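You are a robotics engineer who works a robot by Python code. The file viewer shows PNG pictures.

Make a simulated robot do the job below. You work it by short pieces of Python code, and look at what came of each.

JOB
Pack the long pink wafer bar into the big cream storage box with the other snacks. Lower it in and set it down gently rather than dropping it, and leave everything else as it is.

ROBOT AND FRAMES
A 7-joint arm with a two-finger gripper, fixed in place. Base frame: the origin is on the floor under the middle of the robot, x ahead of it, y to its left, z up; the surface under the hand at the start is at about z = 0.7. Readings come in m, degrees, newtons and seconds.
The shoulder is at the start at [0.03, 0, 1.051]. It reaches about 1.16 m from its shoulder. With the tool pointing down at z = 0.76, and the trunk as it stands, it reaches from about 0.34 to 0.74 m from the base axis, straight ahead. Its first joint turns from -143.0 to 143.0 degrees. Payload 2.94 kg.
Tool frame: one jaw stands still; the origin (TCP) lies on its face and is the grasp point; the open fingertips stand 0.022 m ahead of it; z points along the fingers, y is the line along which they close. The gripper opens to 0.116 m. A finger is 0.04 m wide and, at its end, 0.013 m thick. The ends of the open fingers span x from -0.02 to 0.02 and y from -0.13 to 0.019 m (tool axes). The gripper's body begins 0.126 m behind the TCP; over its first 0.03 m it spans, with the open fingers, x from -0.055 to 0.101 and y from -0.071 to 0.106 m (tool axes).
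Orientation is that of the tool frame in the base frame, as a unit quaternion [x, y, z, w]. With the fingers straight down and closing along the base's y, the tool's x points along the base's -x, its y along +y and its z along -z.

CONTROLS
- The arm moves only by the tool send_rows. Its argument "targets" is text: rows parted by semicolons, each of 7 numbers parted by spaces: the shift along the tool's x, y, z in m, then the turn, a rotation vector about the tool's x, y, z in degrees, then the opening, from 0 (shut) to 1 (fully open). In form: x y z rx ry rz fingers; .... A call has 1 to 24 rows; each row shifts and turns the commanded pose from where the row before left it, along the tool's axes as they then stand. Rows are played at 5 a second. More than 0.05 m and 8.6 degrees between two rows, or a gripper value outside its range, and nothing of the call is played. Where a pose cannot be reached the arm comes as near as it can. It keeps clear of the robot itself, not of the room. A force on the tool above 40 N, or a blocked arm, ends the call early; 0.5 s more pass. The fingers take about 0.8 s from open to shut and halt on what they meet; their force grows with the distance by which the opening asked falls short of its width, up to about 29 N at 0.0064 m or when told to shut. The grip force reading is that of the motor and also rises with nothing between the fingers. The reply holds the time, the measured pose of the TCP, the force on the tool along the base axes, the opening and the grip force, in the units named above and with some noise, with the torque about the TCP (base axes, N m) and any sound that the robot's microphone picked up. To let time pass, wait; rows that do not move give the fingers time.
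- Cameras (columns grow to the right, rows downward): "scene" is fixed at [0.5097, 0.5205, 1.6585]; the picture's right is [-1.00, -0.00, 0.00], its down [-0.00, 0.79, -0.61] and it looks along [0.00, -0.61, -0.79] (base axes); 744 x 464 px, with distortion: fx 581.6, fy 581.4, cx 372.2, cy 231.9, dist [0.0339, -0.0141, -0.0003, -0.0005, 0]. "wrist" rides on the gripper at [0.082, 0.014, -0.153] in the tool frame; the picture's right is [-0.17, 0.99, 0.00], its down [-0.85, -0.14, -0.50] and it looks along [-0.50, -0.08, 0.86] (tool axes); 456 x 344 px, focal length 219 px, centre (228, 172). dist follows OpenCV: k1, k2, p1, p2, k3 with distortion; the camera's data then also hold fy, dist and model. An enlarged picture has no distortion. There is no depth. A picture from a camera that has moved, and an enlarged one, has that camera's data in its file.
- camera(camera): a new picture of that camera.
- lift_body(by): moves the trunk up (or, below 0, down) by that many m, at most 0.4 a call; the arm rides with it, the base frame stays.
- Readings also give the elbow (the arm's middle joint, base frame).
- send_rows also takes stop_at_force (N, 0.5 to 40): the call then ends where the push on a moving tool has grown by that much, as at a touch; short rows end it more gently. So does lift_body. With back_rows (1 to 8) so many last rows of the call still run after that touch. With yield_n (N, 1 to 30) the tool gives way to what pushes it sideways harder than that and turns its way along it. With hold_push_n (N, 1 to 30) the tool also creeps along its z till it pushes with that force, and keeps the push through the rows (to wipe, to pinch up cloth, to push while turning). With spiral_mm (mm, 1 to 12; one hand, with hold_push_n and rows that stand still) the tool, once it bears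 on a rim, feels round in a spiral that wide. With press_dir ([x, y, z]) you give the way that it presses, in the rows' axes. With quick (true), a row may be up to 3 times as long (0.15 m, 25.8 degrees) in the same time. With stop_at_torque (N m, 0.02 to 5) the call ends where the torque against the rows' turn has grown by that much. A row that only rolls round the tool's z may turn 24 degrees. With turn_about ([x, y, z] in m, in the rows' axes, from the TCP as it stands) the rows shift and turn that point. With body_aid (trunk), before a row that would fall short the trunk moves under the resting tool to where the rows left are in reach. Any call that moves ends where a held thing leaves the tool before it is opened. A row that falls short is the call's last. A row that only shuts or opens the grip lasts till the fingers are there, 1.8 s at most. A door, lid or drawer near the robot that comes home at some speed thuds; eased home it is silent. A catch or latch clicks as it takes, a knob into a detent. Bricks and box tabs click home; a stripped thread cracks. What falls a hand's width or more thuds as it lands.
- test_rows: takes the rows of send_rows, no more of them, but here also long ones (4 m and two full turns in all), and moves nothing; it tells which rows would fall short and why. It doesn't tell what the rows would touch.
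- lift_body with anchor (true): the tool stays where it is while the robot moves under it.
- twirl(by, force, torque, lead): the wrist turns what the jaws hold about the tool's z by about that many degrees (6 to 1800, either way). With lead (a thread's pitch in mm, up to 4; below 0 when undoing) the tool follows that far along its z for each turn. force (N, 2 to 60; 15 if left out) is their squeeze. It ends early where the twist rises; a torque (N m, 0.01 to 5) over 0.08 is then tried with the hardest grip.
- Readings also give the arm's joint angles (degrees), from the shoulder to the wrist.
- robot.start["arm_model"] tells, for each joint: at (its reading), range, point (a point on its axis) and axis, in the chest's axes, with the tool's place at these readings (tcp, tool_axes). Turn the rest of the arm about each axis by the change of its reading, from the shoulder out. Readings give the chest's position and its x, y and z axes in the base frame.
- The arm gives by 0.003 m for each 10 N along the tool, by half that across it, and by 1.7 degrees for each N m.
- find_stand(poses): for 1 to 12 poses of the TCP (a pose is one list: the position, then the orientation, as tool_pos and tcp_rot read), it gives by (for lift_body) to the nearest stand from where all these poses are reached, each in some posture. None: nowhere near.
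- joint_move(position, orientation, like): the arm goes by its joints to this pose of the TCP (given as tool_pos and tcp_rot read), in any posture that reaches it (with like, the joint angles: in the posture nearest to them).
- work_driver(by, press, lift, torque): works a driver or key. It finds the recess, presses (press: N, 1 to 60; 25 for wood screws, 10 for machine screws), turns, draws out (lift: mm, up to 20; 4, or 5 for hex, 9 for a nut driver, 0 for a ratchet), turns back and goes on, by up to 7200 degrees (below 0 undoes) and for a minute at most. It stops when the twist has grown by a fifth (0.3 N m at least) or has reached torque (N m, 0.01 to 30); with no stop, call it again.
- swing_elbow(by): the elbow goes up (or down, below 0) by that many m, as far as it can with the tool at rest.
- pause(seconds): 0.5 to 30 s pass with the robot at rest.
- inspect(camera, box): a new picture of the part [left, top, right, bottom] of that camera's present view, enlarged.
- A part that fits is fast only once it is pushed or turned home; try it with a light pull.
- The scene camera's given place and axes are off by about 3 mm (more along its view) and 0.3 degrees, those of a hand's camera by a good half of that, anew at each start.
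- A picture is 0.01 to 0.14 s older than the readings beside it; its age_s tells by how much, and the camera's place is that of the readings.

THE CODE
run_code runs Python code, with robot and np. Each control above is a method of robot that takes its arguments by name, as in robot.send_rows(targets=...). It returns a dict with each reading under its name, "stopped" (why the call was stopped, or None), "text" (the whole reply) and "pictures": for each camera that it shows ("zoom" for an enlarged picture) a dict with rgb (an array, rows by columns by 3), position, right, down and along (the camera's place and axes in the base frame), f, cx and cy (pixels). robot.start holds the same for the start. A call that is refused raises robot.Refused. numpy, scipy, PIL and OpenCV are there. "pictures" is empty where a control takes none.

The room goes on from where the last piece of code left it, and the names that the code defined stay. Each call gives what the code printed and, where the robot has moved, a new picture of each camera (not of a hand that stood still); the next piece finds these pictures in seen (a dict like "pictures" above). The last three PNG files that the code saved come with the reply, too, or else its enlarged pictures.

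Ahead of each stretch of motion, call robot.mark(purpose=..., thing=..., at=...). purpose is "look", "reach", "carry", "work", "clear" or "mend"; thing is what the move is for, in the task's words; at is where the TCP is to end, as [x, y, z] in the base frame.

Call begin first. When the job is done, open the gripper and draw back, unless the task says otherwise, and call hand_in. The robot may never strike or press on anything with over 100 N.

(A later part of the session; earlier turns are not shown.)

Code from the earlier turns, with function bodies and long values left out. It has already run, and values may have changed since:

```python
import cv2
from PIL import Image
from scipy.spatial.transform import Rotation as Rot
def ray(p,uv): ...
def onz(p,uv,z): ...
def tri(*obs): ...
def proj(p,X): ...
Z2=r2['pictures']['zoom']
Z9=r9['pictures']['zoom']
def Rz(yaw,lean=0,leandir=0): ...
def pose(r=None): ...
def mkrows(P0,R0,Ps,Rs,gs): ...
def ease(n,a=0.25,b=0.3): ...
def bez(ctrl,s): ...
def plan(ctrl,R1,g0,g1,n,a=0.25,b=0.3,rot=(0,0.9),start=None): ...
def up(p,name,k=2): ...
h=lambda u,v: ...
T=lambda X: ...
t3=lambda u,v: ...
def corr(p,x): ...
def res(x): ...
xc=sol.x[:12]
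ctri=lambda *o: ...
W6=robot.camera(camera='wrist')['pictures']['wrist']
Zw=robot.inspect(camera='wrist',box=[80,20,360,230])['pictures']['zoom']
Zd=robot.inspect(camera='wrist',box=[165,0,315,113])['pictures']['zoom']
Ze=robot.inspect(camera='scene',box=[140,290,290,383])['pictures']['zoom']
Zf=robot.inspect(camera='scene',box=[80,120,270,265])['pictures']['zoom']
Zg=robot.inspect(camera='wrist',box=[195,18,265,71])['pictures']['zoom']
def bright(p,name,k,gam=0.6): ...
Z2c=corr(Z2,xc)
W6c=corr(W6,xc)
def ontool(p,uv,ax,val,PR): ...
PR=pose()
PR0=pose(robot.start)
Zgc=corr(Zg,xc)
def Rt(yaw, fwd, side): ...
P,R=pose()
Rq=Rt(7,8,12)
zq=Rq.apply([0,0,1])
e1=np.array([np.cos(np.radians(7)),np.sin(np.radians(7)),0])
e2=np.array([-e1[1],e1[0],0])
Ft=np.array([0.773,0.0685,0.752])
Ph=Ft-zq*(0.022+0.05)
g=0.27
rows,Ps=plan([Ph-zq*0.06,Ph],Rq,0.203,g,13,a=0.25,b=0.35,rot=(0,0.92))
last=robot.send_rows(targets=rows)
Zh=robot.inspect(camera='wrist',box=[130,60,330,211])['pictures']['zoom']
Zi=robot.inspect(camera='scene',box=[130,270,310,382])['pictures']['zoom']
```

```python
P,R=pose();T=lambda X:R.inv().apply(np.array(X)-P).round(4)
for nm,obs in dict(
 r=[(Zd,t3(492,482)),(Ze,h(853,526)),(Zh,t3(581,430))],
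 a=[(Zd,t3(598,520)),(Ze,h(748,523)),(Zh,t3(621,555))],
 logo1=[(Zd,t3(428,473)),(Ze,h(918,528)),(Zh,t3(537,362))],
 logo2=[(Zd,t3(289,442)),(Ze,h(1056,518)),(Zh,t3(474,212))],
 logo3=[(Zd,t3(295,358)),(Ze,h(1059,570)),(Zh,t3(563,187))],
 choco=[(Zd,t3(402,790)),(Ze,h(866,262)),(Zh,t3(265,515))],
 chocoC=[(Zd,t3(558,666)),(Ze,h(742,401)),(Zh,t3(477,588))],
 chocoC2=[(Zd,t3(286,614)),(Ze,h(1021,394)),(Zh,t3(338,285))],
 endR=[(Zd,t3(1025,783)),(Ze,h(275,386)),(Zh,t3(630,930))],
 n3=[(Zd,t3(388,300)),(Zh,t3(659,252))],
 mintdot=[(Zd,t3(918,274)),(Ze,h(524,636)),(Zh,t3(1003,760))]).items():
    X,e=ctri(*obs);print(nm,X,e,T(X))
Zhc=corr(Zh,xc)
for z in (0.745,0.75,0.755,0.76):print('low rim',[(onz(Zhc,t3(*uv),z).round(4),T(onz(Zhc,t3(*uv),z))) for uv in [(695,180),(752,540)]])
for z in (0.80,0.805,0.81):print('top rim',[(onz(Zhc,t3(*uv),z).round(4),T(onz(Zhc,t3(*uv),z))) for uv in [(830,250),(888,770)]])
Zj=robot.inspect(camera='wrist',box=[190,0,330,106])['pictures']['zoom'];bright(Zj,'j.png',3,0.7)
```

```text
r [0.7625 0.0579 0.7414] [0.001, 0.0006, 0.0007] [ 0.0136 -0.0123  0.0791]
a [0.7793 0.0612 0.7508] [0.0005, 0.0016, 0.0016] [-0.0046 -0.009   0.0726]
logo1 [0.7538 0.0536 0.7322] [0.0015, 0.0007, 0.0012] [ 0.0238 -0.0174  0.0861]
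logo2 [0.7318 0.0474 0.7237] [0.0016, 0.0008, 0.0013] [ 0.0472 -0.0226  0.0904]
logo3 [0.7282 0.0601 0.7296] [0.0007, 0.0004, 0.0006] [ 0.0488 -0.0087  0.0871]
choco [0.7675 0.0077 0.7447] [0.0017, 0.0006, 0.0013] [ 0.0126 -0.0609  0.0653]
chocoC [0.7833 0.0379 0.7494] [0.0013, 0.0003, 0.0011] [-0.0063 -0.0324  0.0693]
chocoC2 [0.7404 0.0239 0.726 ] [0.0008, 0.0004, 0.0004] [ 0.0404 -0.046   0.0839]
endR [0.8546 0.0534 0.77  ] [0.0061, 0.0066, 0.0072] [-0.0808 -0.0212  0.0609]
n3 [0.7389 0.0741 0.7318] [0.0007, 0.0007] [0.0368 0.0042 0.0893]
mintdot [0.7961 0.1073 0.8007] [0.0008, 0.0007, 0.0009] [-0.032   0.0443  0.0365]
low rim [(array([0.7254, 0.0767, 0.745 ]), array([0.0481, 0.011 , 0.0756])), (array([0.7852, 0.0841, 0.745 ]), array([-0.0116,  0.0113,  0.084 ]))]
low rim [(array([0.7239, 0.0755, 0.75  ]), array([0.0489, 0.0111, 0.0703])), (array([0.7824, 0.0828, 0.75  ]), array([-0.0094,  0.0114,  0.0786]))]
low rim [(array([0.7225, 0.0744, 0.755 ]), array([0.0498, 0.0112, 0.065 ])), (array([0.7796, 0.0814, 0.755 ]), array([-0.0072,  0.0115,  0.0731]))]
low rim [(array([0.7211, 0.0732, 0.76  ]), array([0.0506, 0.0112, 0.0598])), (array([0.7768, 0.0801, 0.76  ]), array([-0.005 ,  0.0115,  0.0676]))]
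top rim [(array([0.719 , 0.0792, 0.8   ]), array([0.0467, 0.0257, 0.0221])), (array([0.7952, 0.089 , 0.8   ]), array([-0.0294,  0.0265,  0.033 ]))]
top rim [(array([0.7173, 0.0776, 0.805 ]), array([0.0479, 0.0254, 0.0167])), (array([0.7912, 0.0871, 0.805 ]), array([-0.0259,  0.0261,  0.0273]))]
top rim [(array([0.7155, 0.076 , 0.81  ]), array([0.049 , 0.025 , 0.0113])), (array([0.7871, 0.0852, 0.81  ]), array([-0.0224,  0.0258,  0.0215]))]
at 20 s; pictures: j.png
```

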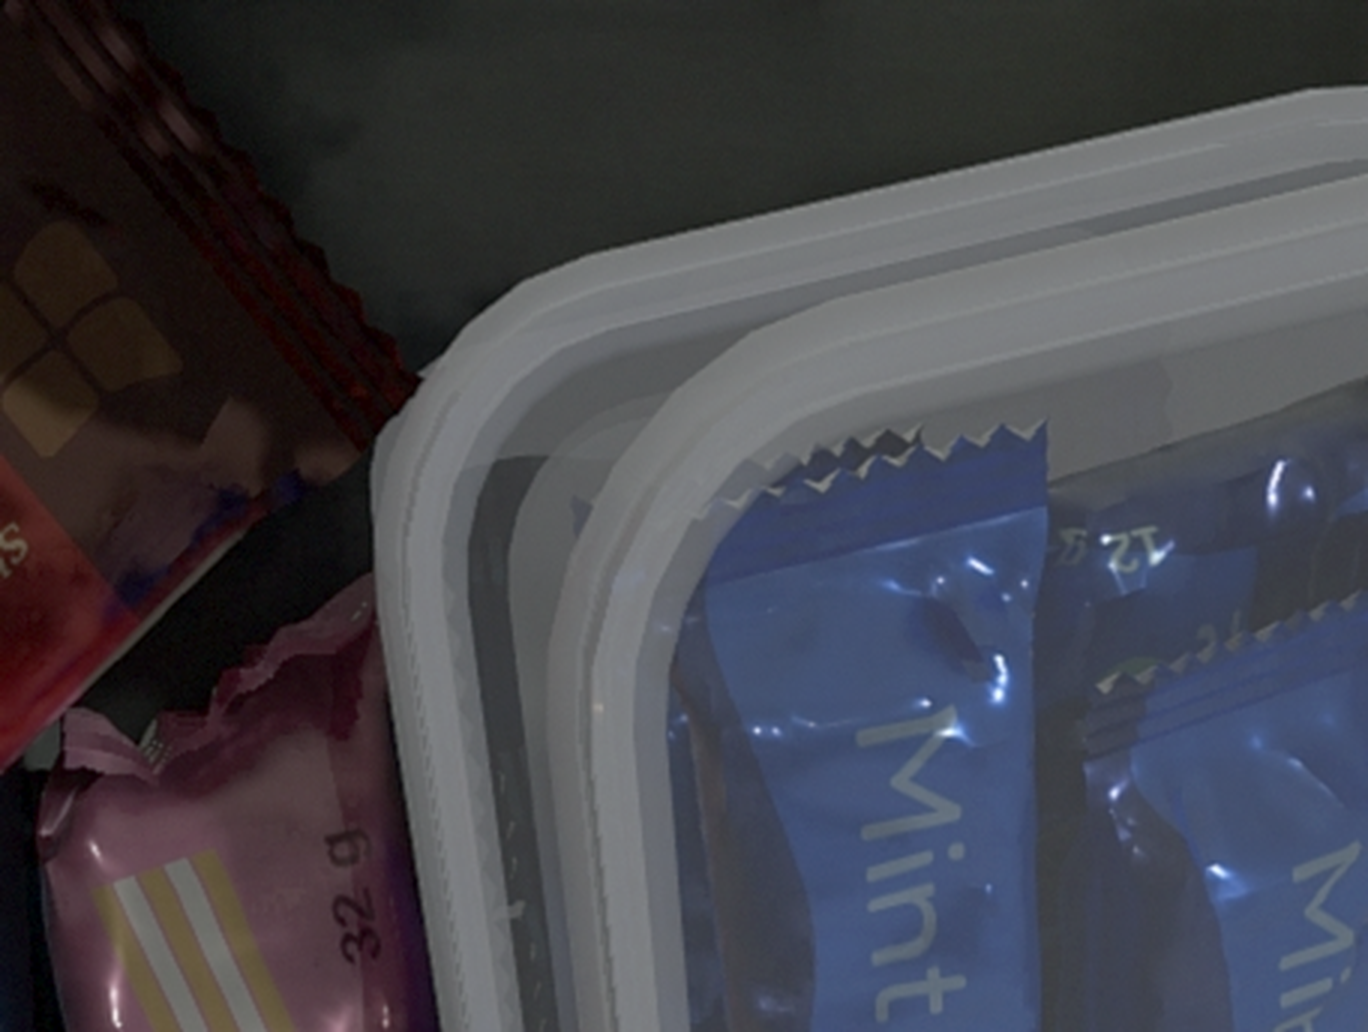

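```python
Zjc=corr(Zj,xc);Zic=corr(Zi,xc)
# lower rim: outer outline on the robot's side
for z in (0.745,0.75,0.755,0.76,0.765):
    a=onz(Zic,h(1180,780),z);b=onz(Zjc,t3(1000,155),z);c=onz(Zic,h(400,724),z);d=onz(Zhc,t3(722,200),z);e=onz(Zhc,t3(698,200),z)
    print(z,'e1',round(a@e1,4),round(b@e1,4),'e2',round(c@e2,4),round(d@e2,4),round(e@e2,4))
for z in (0.80,0.805,0.81,0.815):
    c=onz(Zic,h(700,560),z);d=onz(Zhc,t3(862,450),z);e=onz(Zhc,t3(848,450),z);f=onz(Zgc,t3(700,390),z)
    print(z,'top e2',round(c@e2,4),round(d@e2,4),round(e@e2,4),round(f@e2,4))
Zk=robot.inspect(camera='wrist',box=[20,60,260,241])['pictures']['zoom']
def warp(p,X,Y,Z):
    p=corr(p,xc);V=np.stack([X,Y,Z],-1)-p['position'];zz=V@p['along']
    u=(p['cx']+p['f']*(V@p['right'])/zz).astype(np.float32);v=(p['cy']+p['f']*(V@p['down'])/zz).astype(np.float32)
    return cv2.remap(p['rgb'],u-0.5,v-0.5,cv2.INTER_LINEAR)
xs=np.arange(0.76,0.88,0.0004);ys=np.arange(-0.03,0.10,0.0004);X,Y=np.meshgrid(xs,ys)
def feat(im):
    a=np.log(np.minimum(im.astype(np.float32).mean(2),110)+8);return cv2.GaussianBlur(a,(0,0),1.5)-cv2.GaussianBlur(a,(0,0),8)
def ncc(a,b,s=14):
    G=lambda x:cv2.GaussianBlur(x,(0,0),s);return G(a*b)/np.sqrt(G(a*a)*G(b*b)+1e-9)
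offs=np.arange(-0.04,0.04,0.001);Sx=[]
for o in offs:
    Z=0.765+(X-0.82)*0.9+o
    a,b,c=[feat(warp(p,X,Y,Z)) for p in (Ze,Zd,Zh)]
    Sx.append(ncc(a,b)+0.7*np.maximum(ncc(b,c),0))
Sx=np.array(Sx);k=Sx.argmax(0);Zm=0.765+(X-0.82)*0.9+offs[k]
print('      ',np.arange(0.78,0.861,0.01).round(2))
for y in np.arange(-0.01,0.091,0.01):
    i=np.argmin(abs(ys-y));print('%.2f'%y,' '.join('%.3f(%.1f)'%(Zm[i,j],Sx[:,i,j].max()) for j in [np.argmin(abs(xs-x)) for x in np.arange(0.78,0.861,0.01)]))
Z=0.765+(X-0.82)*0.9
im=np.hstack([warp(p,X,Y,Z)[::-1] for p in (Ze,Zd,Zh)]);bright({'rgb':im},'o.png',2)
```

```text
0.745 e1 0.683 0.6832 e2 -0.0151 -0.0088 -0.0123
0.75 e1 0.6824 0.6827 e2 -0.0125 -0.0098 -0.0133
0.755 e1 0.6817 0.6822 e2 -0.01 -0.0109 -0.0143
0.76 e1 0.6811 0.6817 e2 -0.0074 -0.012 -0.0152
0.765 e1 0.6805 0.6811 e2 -0.0048 -0.013 -0.0162
0.8 top e2 -0.0155 -0.0076 -0.0094 -0.0111
0.805 top e2 -0.0128 -0.0091 -0.0108 -0.0111
0.81 top e2 -0.0101 -0.0105 -0.0122 -0.0111
0.815 top e2 -0.0073 -0.012 -0.0136 -0.0111
       [0.78 0.79 0.8  0.81 0.82 0.83 0.84 0.85 0.86]
-0.01 0.750(0.6) 0.750(0.5) 0.758(0.3) 0.742(0.3) 0.748(0.2) 0.734(0.2) 0.756(0.2) 0.809(0.1) 0.799(0.0)
0.00 0.755(0.6) 0.753(0.3) 0.722(0.4) 0.749(0.6) 0.756(0.3) 0.756(0.1) 0.756(0.2) 0.793(0.2) 0.795(0.1)
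0.01 0.714(0.7) 0.723(0.4) 0.741(0.6) 0.750(0.9) 0.759(0.6) 0.776(0.4) 0.785(0.3) 0.786(0.2) 0.771(0.2)
0.02 0.699(0.4) 0.751(0.4) 0.742(0.5) 0.746(0.7) 0.760(0.7) 0.776(0.7) 0.786(0.6) 0.796(0.3) 0.767(0.2)
0.03 0.700(0.5) 0.751(0.4) 0.749(0.4) 0.748(0.6) 0.755(0.5) 0.765(0.6) 0.787(0.8) 0.796(0.4) 0.768(0.1)
0.04 0.716(0.6) 0.722(0.5) 0.731(0.5) 0.742(0.3) 0.755(0.4) 0.764(0.7) 0.768(0.5) 0.795(0.6) 0.800(0.1)
0.05 0.745(0.7) 0.721(0.7) 0.729(0.4) 0.748(0.6) 0.757(0.6) 0.778(0.4) 0.786(0.5) 0.794(0.3) 0.794(0.2)
0.06 0.747(0.5) 0.724(0.4) 0.748(0.4) 0.772(0.5) 0.779(0.4) 0.778(0.5) 0.786(0.6) 0.795(0.3) 0.785(0.2)
0.07 0.716(0.4) 0.770(0.4) 0.761(0.1) 0.774(0.3) 0.783(0.4) 0.802(0.4) 0.790(0.6) 0.800(0.5) 0.840(0.5)
0.08 0.763(0.5) 0.769(0.7) 0.773(0.6) 0.716(0.3) 0.786(0.3) 0.796(0.6) 0.805(0.7) 0.807(0.4) 0.827(0.4)
0.09 0.747(0.5) 0.767(0.5) 0.775(0.5) 0.759(0.3) 0.765(0.3) 0.749(0.4) 0.756(0.6) 0.808(0.5) 0.811(0.4)
at 20 s; pictures: o.png
```

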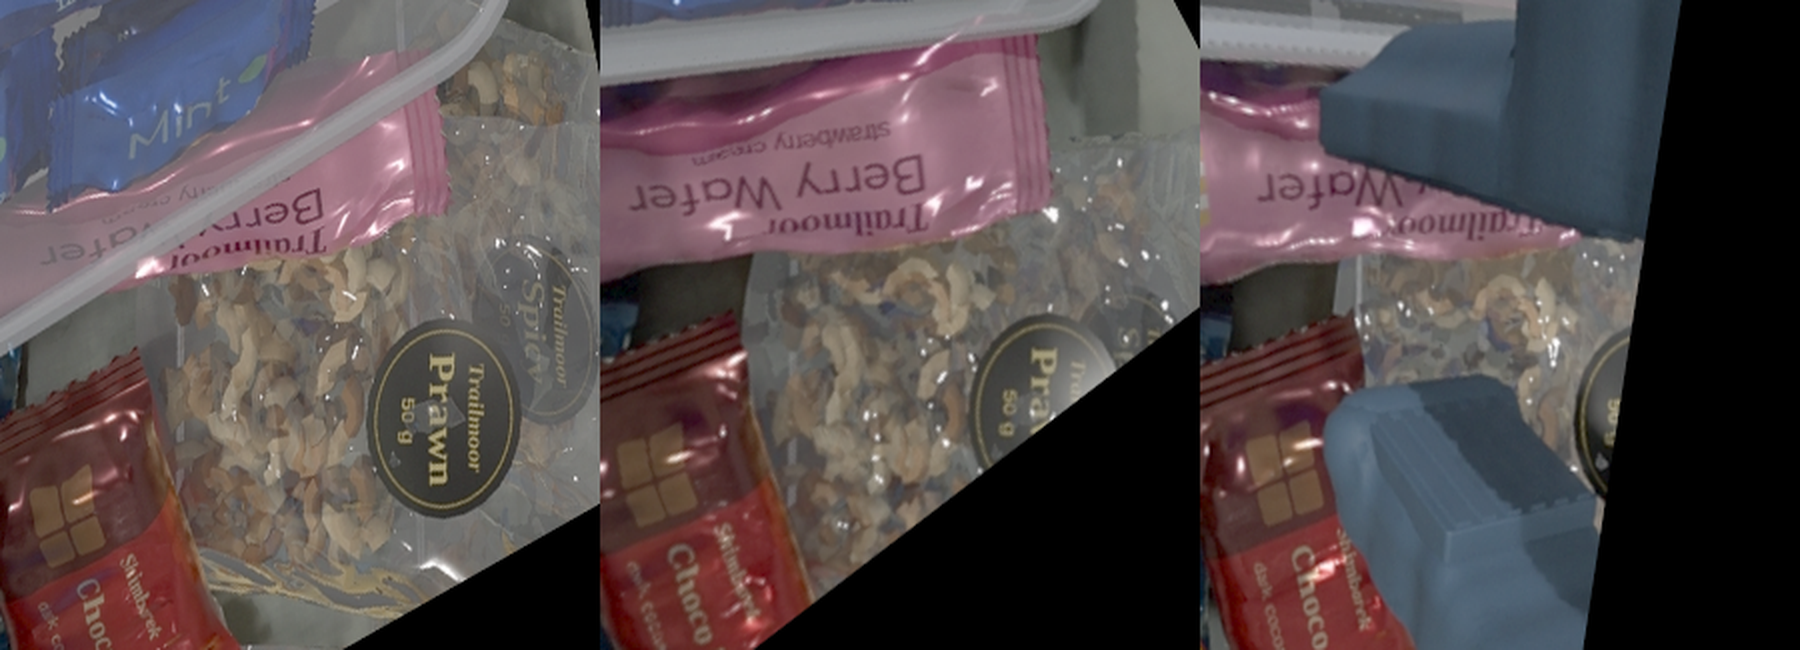

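```python
def pt(x,e,z): return np.array([x,(e-e2[0]*x)/e2[1],z])
Rq=Rt(7,9,20);zq=Rq.apply([0,0,1])
Ft=pt(0.790,-0.016,0.759);Pq=Ft-0.022*zq
g=0.32
rows,Ps=plan([Pq-zq*0.036,Pq-zq*0.025,Pq],Rq,0.27,g,10,a=0.15,b=0.3,rot=(0,0.55))
rows='; '.join(' '.join(r.split()[:6]+['%.3f'%g]) for r in rows.split(';'))
t=robot.test_rows(targets=rows+'; 0 -0.012 0.012 0 0 0 0.3')['text'];print(Pq,t)
if t.startswith('every'):
    robot.mark(purpose='mend',thing='long pink wafer bar',at=[float(v) for v in Pq])
    last=robot.send_rows(targets=rows,stop_at_force=4);print(last['text'])
    P,R=pose();tip=P+R.apply([0,0,0.022]);print(tip,tip@e2)
    Zh2=robot.inspect(camera='wrist',box=[130,60,330,211])['pictures']['zoom'];bright(Zh2,'h.png',3,0.7)
    Zi2=robot.inspect(camera='scene',box=[130,270,310,382])['pictures']['zoom'];bright(Zi2,'i.png',2,0.7)
```

```text
max step 0.007 1.85
[0.7874898  0.07308382 0.77941872] would fall short: row 11 (row 11: joint 2 at its end (1 is at the shoulder); short by 0.016 m and 0.0 degrees; the last pose is in reach with the trunk moved by -0.05 m; with body_aid the robot looks for a place from which the rows are in reach)
at 20 s; pictures: scene, wrist
```

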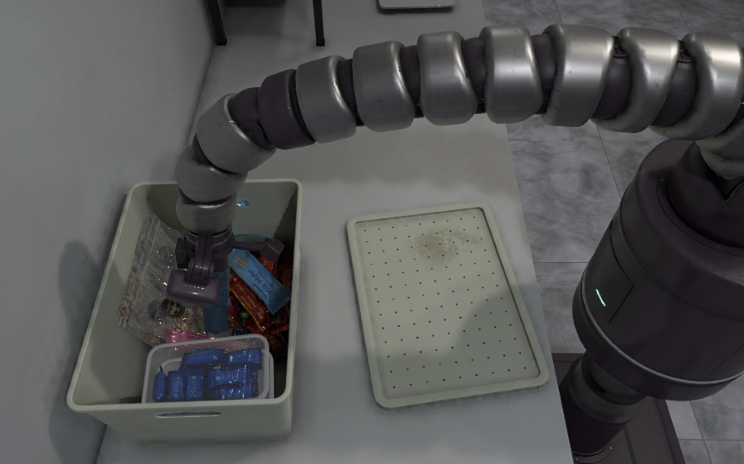

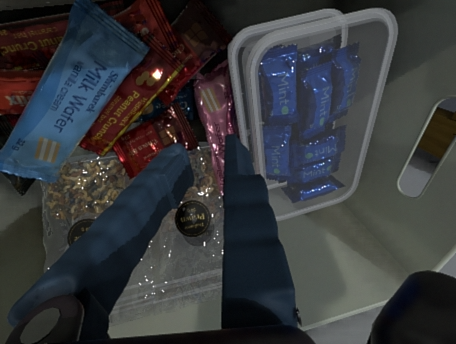

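```python
for fwd in (11,12,13,14):
    Rq=Rt(7,fwd,20);zq=Rq.apply([0,0,1])
    Ft=pt(0.790,-0.016,0.7595);Pq=Ft-0.022*zq
    rows,Ps=plan([Pq-zq*0.036,Pq-zq*0.025,Pq],Rq,0.27,g,10,a=0.15,b=0.3,rot=(0,0.55))
    rows='; '.join(' '.join(r.split()[:6]+['%.3f'%g]) for r in rows.split(';'))
    t=robot.test_rows(targets=rows+'; 0 -0.014 0.012 0 0 0 0.3; 0 0 0.01 0 0 0 0.3')['text'];print(fwd,Pq,'cam',(Pq+Rq.apply([0.107,0.028,-0.168])).round(3),t)
    if t.startswith('every'):break
if t.startswith('every'):
    robot.mark(purpose='mend',thing='long pink wafer bar',at=[float(v) for v in Pq])
    last=robot.send_rows(targets=rows,stop_at_force=4);print(last['text'])
    P,R=pose();tip=P+R.apply([0,0,0.022]);print(tip,tip@e2)
    Zh2=robot.inspect(camera='wrist',box=[130,60,330,211])['pictures']['zoom'];bright(Zh2,'h.png',3,0.7)
    Zi2=robot.inspect(camera='scene',box=[130,270,310,382])['pictures']['zoom'];bright(Zi2,'i.png',2,0.7)
```

```text
max step 0.0068 1.96
11 [0.78673364 0.07303692 0.77979341] cam [0.653 0.033 0.925] every row is in reach
time: 22.5
tool_pos: [0.7873, 0.0722, 0.7791]
tcp_rot: [-0.045, 0.98, 0.179, 0.081]
wrist_force: [-0.7, -1.4, 0.1]
torque: [-0.02, -0.01, 0.01]
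width: 0.0371
grip_force: 0.1
joint angles: [7.3, 33.1, -2.2, 1.1, 22.1, 23.4, -14.8]
elbow: [0.5277, -0.0429, 1.1467]
joints allow a turn about the tool's z of: [190.0, -160.0]
trunk travel left (down, up): [-0.23, 0.26]
chest position: [0.0025, -0.002, 1.1358]
chest axes: [[1.0, 0.0, -0.0026], [0.0, 1.0, 0.0002], [0.0026, -0.0002, 1.0]]
[0.79043508 0.08007078 0.75879675] -0.016855862952470657
at 24 s; pictures: scene, wrist, h.png, i.png
```

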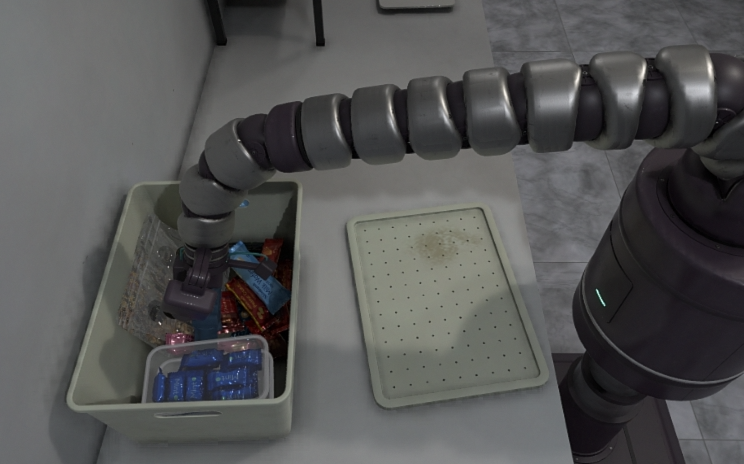

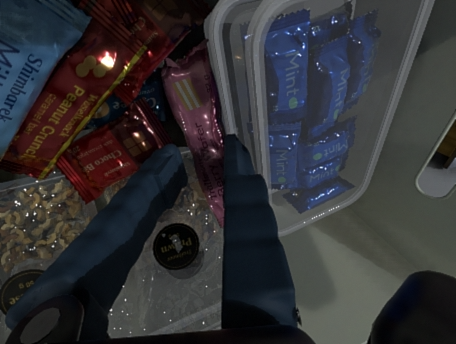

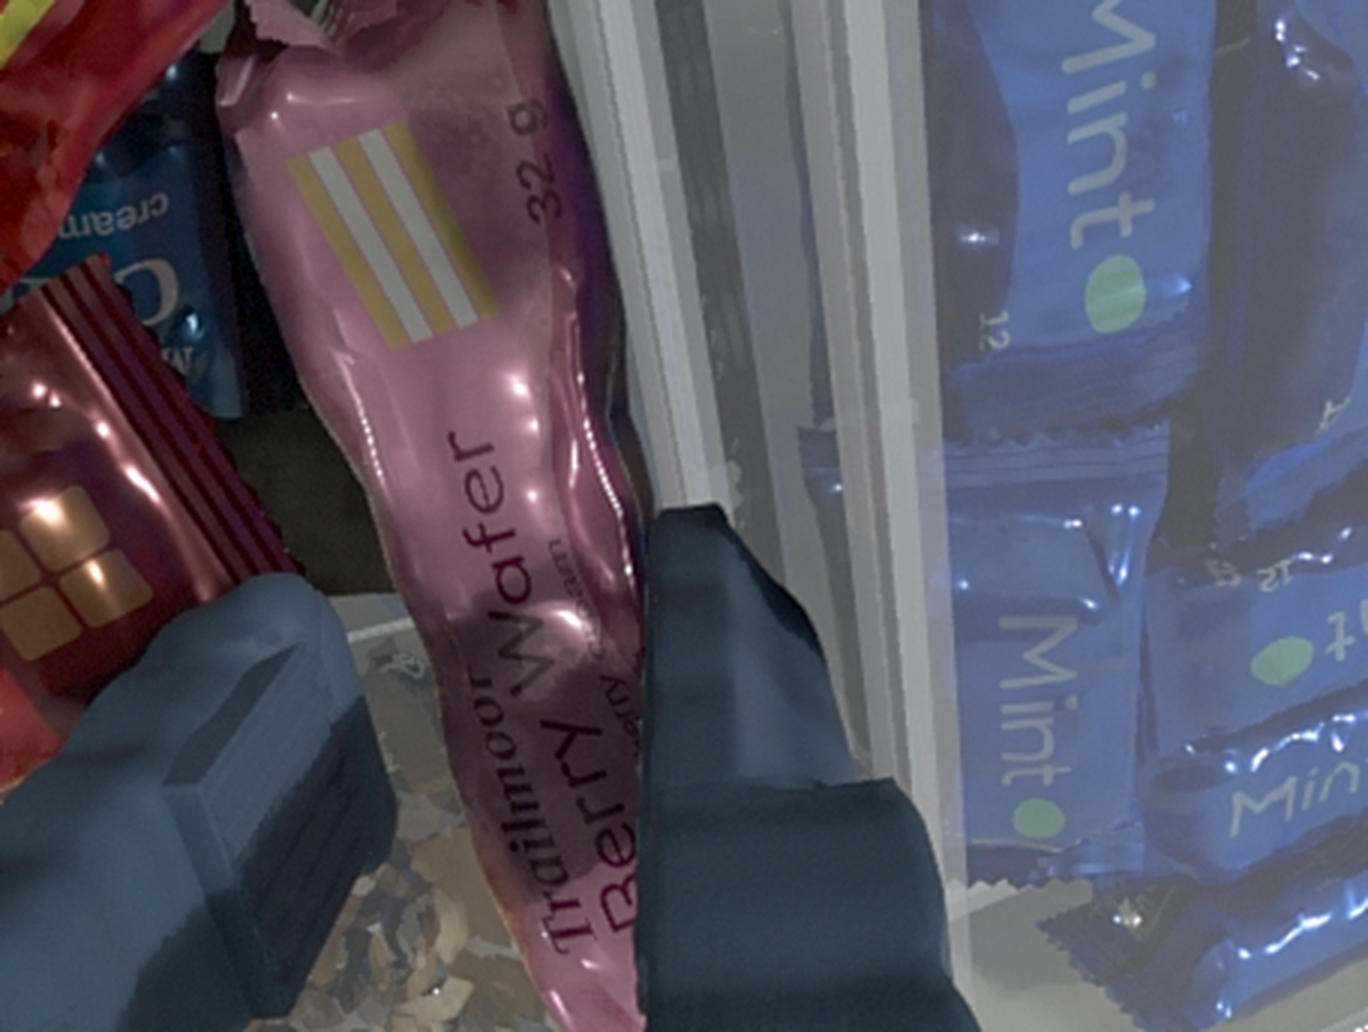

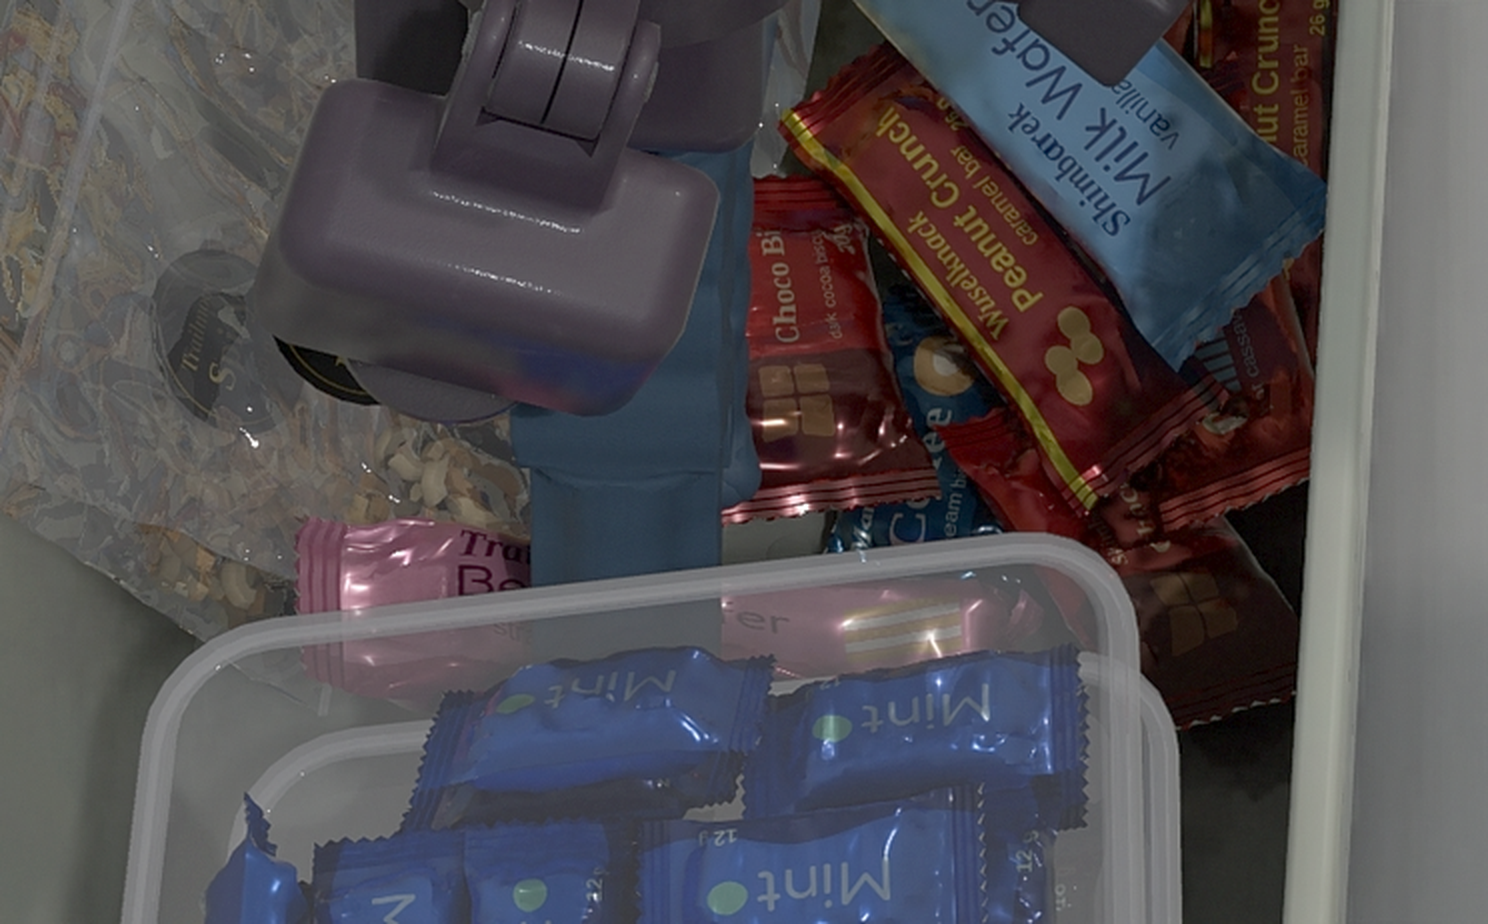

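```python
P,R=pose();T=lambda X:R.inv().apply(np.array(X)-P).round(4)
for nm,obs in dict(r=[(Zh2,t3(452,435)),(Zi2,h(788,620))],B=[(Zh2,t3(605,932)),(Zi2,h(460,567))],T=[(Zh2,t3(560,955)),(Zi2,h(463,532))],
 f=[(Zh2,t3(477,540)),(Zi2,h(732,602))],logo1=[(Zh2,t3(392,350)),(Zi2,h(843,617))],mint=[(Zh2,t3(1038,818)),(Zi2,h(511,704))],mint2=[(Zh2,t3(1114,293)),(Zi2,h(832,728))],
 choco=[(Zh2,t3(55,572)),(Zi2,h(795,397))]).items():
    X,e=ctri(*obs);print(nm,X,e,T(X))
Zl=robot.inspect(camera='wrist',box=[150,115,290,221])['pictures']['zoom'];bright(Zl,'h.png',3,0.55)
```

```text
r [0.7634 0.0598 0.7367] [0.0004, 0.0004] [ 0.0316 -0.0233  0.0313]
B [0.8237 0.0643 0.7694] [0.0002, 0.0002] [-0.0336 -0.015   0.0113]
T [0.824  0.0572 0.7708] [0.0, 0.0] [-0.0337 -0.0211  0.0075]
f [0.774  0.0595 0.7446] [0.0, 0.0] [ 0.0198 -0.0221  0.0254]
logo1 [0.7539 0.0553 0.7293] [0.0004, 0.0004] [ 0.0425 -0.0289  0.0352]
mint [0.7963 0.1099 0.8002] [0.0007, 0.0007] [-0.0148  0.0413 -0.0047]
mint2 [0.7343 0.1128 0.7969] [0.0007, 0.0007] [ 0.0466  0.0502 -0.0095]
choco [0.7689 0.009  0.7401] [0.0009, 0.0009] [ 0.0286 -0.0701  0.0108]
at 27 s; pictures: h.png
```

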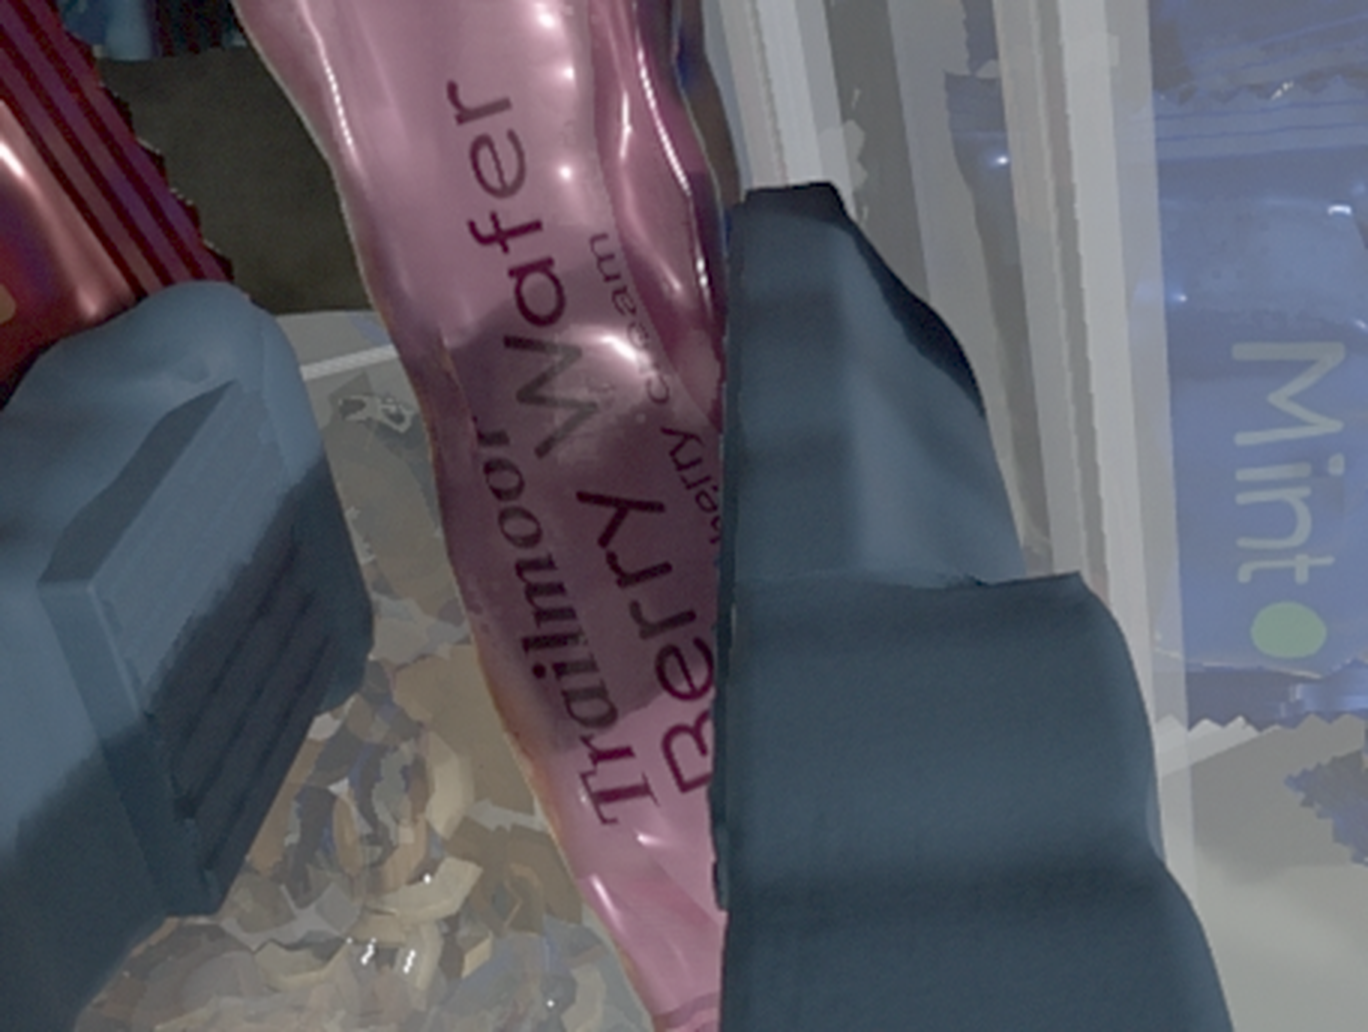

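```python
def look(box=[130,60,330,211]):
    global Zh2,Zi2,P,R,T
    P,R=pose();tip=P+R.apply([0,0,0.022]);print('tip',tip.round(4),'e2',round(tip@e2,4))
    Zh2=robot.inspect(camera='wrist',box=box)['pictures']['zoom'];bright(Zh2,'h.png',3,0.65)
    Zi2=robot.inspect(camera='scene',box=[130,270,310,382])['pictures']['zoom'];bright(Zi2,'i.png',2,0.65)
P,R=pose()
Pd=P-e2*0.018
rows,Ps=plan([Pd],R,0.32,0.29,6,a=0.3,b=0.3,rot=(0,1))
robot.mark(purpose='mend',thing='long pink wafer bar',at=[float(v) for v in Pd])
last=robot.send_rows(targets=rows,stop_at_force=6);print(last['text']);look()
```

```text
max step 0.0043 0.0
time: 28.9
tool_pos: [0.7889, 0.0566, 0.7776]
tcp_rot: [-0.045, 0.98, 0.178, 0.08]
wrist_force: [0.3, 1.9, 0.4]
torque: [0.02, 0.0, -0.02]
width: 0.0338
grip_force: 0.0
joint angles: [7.9, 33.7, -1.7, 0.0, 22.0, 24.4, -15.3]
elbow: [0.5297, -0.0502, 1.1429]
joints allow a turn about the tool's z of: [190.0, -160.0]
trunk travel left (down, up): [-0.23, 0.26]
chest position: [0.0025, -0.0018, 1.1358]
chest axes: [[1.0, 0.0, -0.0026], [0.0, 1.0, 0.0001], [0.0026, -0.0001, 1.0]]
tip [0.792  0.0644 0.7573] e2 -0.0326
at 29 s; pictures: scene, wrist, h.png, i.png
```

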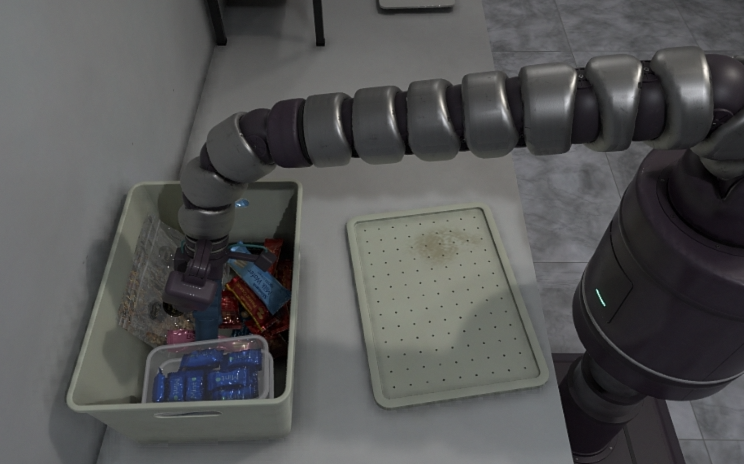

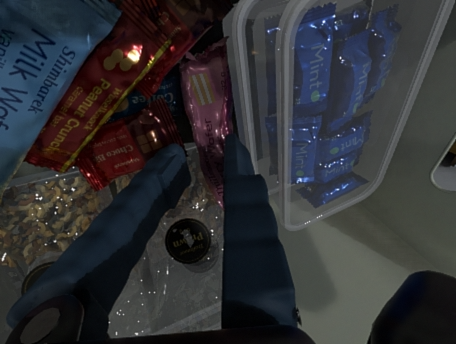

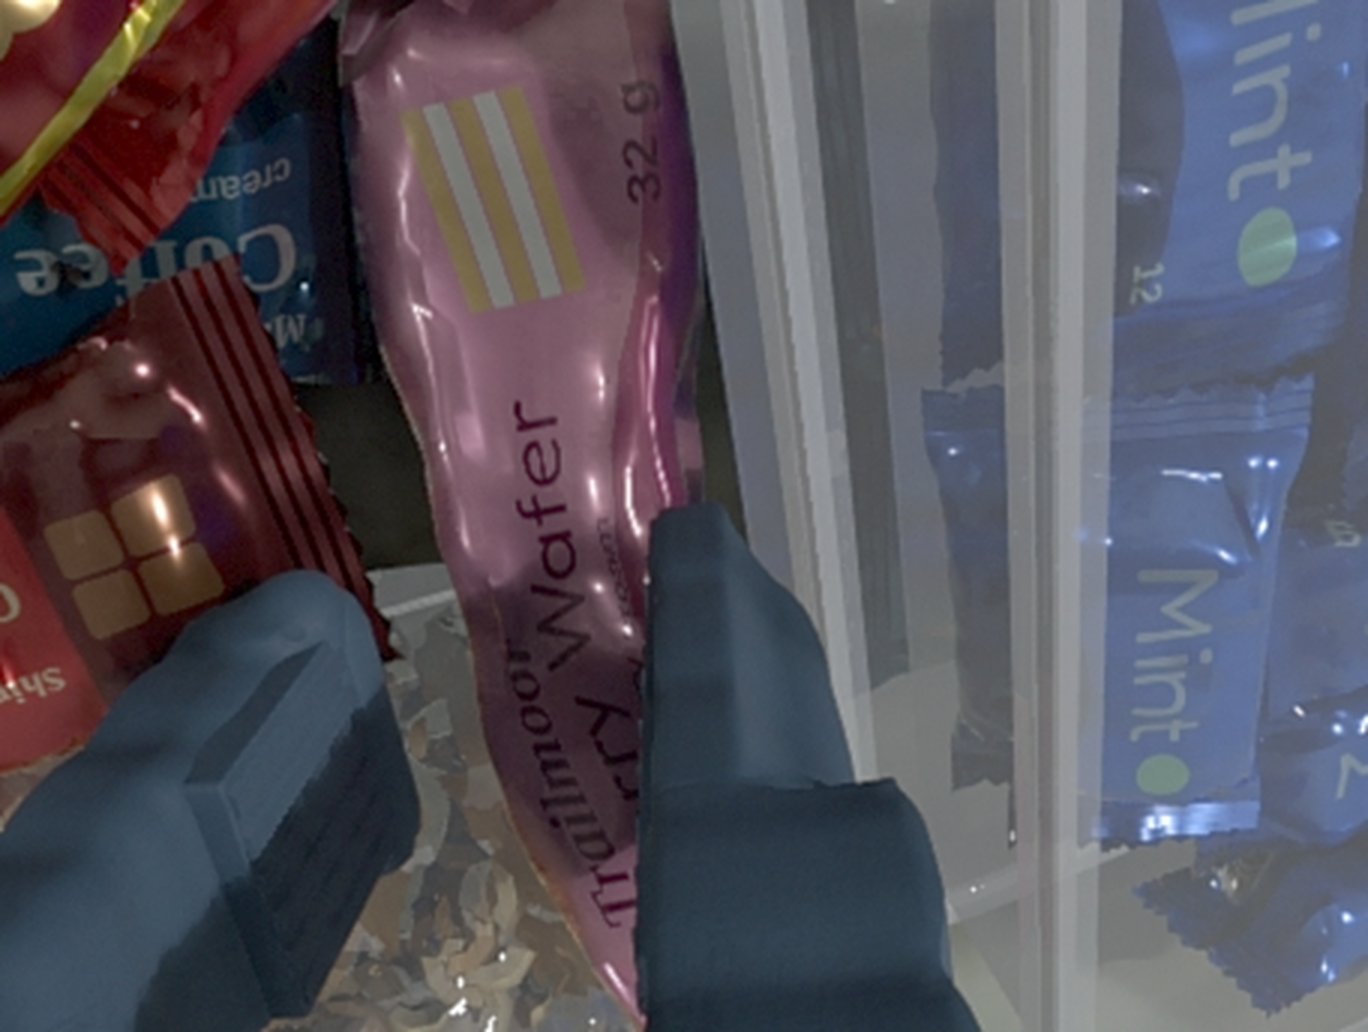

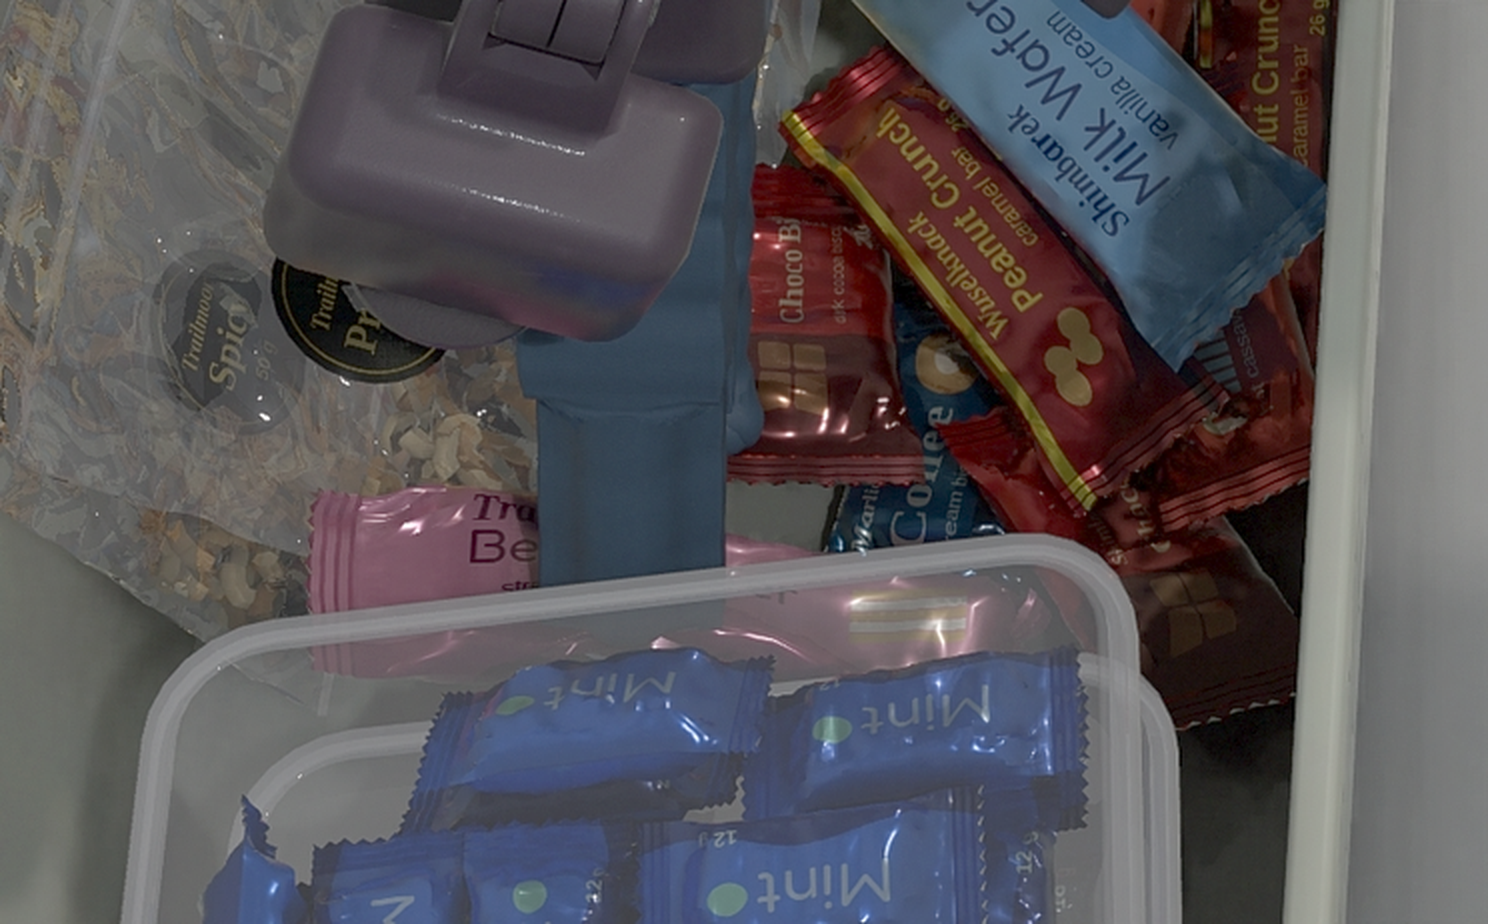

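```python
for nm,obs in dict(r=[(Zh2,t3(517,405)),(Zi2,h(795,594))],T=[(Zh2,t3(608,925)),(Zi2,h(476,497))],logo1=[(Zh2,t3(471,315)),(Zi2,h(848,597))],logo2=[(Zh2,t3(401,111)),(Zi2,h(966,591))],
 mint=[(Zh2,t3(1162,775)),(Zi2,h(511,705))],chocoC2=[(Zh2,t3(236,253)),(Zi2,h(926,483))],
 choco=[(Zh2,t3(135,560)),(Zi2,h(790,377))]).items():
    X,e=ctri(*obs);print(nm,X,e,T(X),round(X@e2,4))
Zc2=corr(Zh2,xc)
def show(nm,L):
    print(nm)
    for uv,z in L:
        X=onz(Zc2,t3(*uv),z);print('  ',X.round(4),'e2',round(X@e2,4),T(X))
show('+y edge',[((698,250),0.725),((697,400),0.73),((703,480),0.735)])
show('ridge',[((650,330),0.737),((630,470),0.745),((635,600),0.753)])
show('-y edge',[((378,340),0.722),((425,460),0.728),((445,570),0.735),((480,700),0.743),((510,830),0.755)])
show('rim',[((748,250),0.75),((790,500),0.75)])
show('wall bottom',[((705,280),0.704),((745,520),0.704)])
show('choco edge',[((295,390),0.731),((345,520),0.735),((398,657),0.738)])
show('bag edge',[((400,567),0.707),((420,605),0.712)])
```

```text
r [0.7638 0.0531 0.7361] [0.0004, 0.0004] [ 0.0321 -0.0145  0.0336] -0.0404
T [0.8236 0.0487 0.7711] [0.0008, 0.0008] [-0.0325 -0.0136  0.0081] -0.052
logo1 [0.7542 0.0502 0.729 ] [0.0001, 0.0001] [ 0.0429 -0.0185  0.0377] -0.0421
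logo2 [0.7303 0.0462 0.724 ] [0.0001, 0.0001] [ 0.0675 -0.0212  0.0376] -0.0431
mint [0.7966 0.1103 0.8017] [0.0002, 0.0002] [-0.0149  0.0574 -0.0021] 0.0124
chocoC2 [0.7414 0.0232 0.7293] [0.0002, 0.0002] [ 0.057  -0.0421  0.0261] -0.0673
choco [0.7723 0.0026 0.7389] [0.0003, 0.0003] [ 0.0262 -0.0616  0.0142] -0.0915
+y edge
   [0.753  0.0833 0.725 ] e2 -0.0091 [0.0428 0.0111 0.053 ]
   [0.772  0.0803 0.73  ] e2 -0.0144 [0.0234 0.0078 0.05  ]
   [0.7817 0.0788 0.735 ] e2 -0.017 [0.0131 0.007  0.0462]
ridge
   [0.7575 0.0715 0.737 ] e2 -0.0214 [0.037  0.0037 0.0384]
   [0.7722 0.0648 0.745 ] e2 -0.0298 [ 0.0216 -0.0016  0.0307]
   [0.7866 0.0615 0.753 ] e2 -0.0348 [ 0.0062 -0.0035  0.0242]
-y edge
   [0.7581 0.039  0.722 ] e2 -0.0536 [ 0.041  -0.0318  0.0408]
   [0.7732 0.0415 0.728 ] e2 -0.053 [ 0.0249 -0.0292  0.0382]
   [0.7863 0.0406 0.735 ] e2 -0.0556 [ 0.0109 -0.0292  0.0333]
   [0.8031 0.0411 0.743 ] e2 -0.0571 [-0.007  -0.028   0.0284]
   [0.8172 0.0402 0.755 ] e2 -0.0597 [-0.023  -0.0264  0.019 ]
rim
   [0.7445 0.0797 0.75  ] e2 -0.0116 [0.047  0.0173 0.0275]
   [0.7791 0.0853 0.75  ] e2 -0.0103 [0.0127 0.0185 0.0343]
wall bottom
   [0.7658 0.0925 0.704 ] e2 -0.0015 [0.0333 0.0111 0.0775]
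   [0.8086 0.0984 0.704 ] e2 -0.0009 [-0.0091  0.0115  0.0856]
choco edge
   [0.7587 0.0264 0.731 ] e2 -0.0663 [ 0.0395 -0.0406  0.028 ]
   [0.7756 0.0287 0.735 ] e2 -0.066 [ 0.0221 -0.039   0.0276]
   [0.7961 0.0317 0.738 ] e2 -0.0656 [ 0.0012 -0.0376  0.0287]
bag edge
   [0.8005 0.0386 0.707 ] e2 -0.0592 [ 0.0019 -0.0422  0.0605]
   [0.8049 0.0399 0.712 ] e2 -0.0585 [-0.0034 -0.0399  0.0569]
at 29 s; pictures: none, as the robot has not moved
```

```python
P,R=pose()
for fwd in (9,10,11,12):
    Rq=Rt(6,fwd,16);zq=Rq.apply([0,0,1])
    Pu=pt(0.776,-0.0325,0.768)-0.022*zq;Pq=pt(0.779,-0.0255,0.724)-0.022*zq
    t=robot.test_rows(targets=mkrows(P,R,[Pu,Pq,Pq+zq*0.004],[Rq]*3,[.24]*3))['text'];print(fwd,'cam',(Pq+Rq.apply([0.107,0.028,-0.168])).round(3),t)
    if t.startswith('every'):break
g=0.24
rows,Ps=plan([P+[-0.004,-0.001,0.011],Pu],Rq,0.29,g,5,a=0.3,b=0.3,rot=(0.2,1))
robot.mark(purpose='mend',thing='long pink wafer bar',at=[float(v) for v in Pq])
last=robot.send_rows(targets=rows);print(last['text']);look()
```

```text
9 cam [0.646 0.036 0.896] every row is in reach
max step 0.0056 1.46
time: 30.4
tool_pos: [0.7718, 0.0558, 0.7892]
tcp_rot: [-0.04, 0.986, 0.144, 0.073]
wrist_force: [-0.1, -0.1, 0.5]
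torque: [0.01, 0.03, 0.0]
width: 0.0281
grip_force: 0.1
joint angles: [7.0, 30.6, -2.4, 4.4, 18.9, 21.5, -14.2]
elbow: [0.5278, -0.0351, 1.1845]
joints allow a turn about the tool's z of: [190.0, -170.0]
trunk travel left (down, up): [-0.23, 0.26]
chest position: [0.0026, -0.0019, 1.1358]
chest axes: [[1.0, 0.0, -0.0026], [0.0, 1.0, 0.0001], [0.0026, -0.0001, 1.0]]
tip [0.7747 0.0622 0.7683] e2 -0.0327
at 32 s; pictures: scene, wrist, h.png, i.png
```

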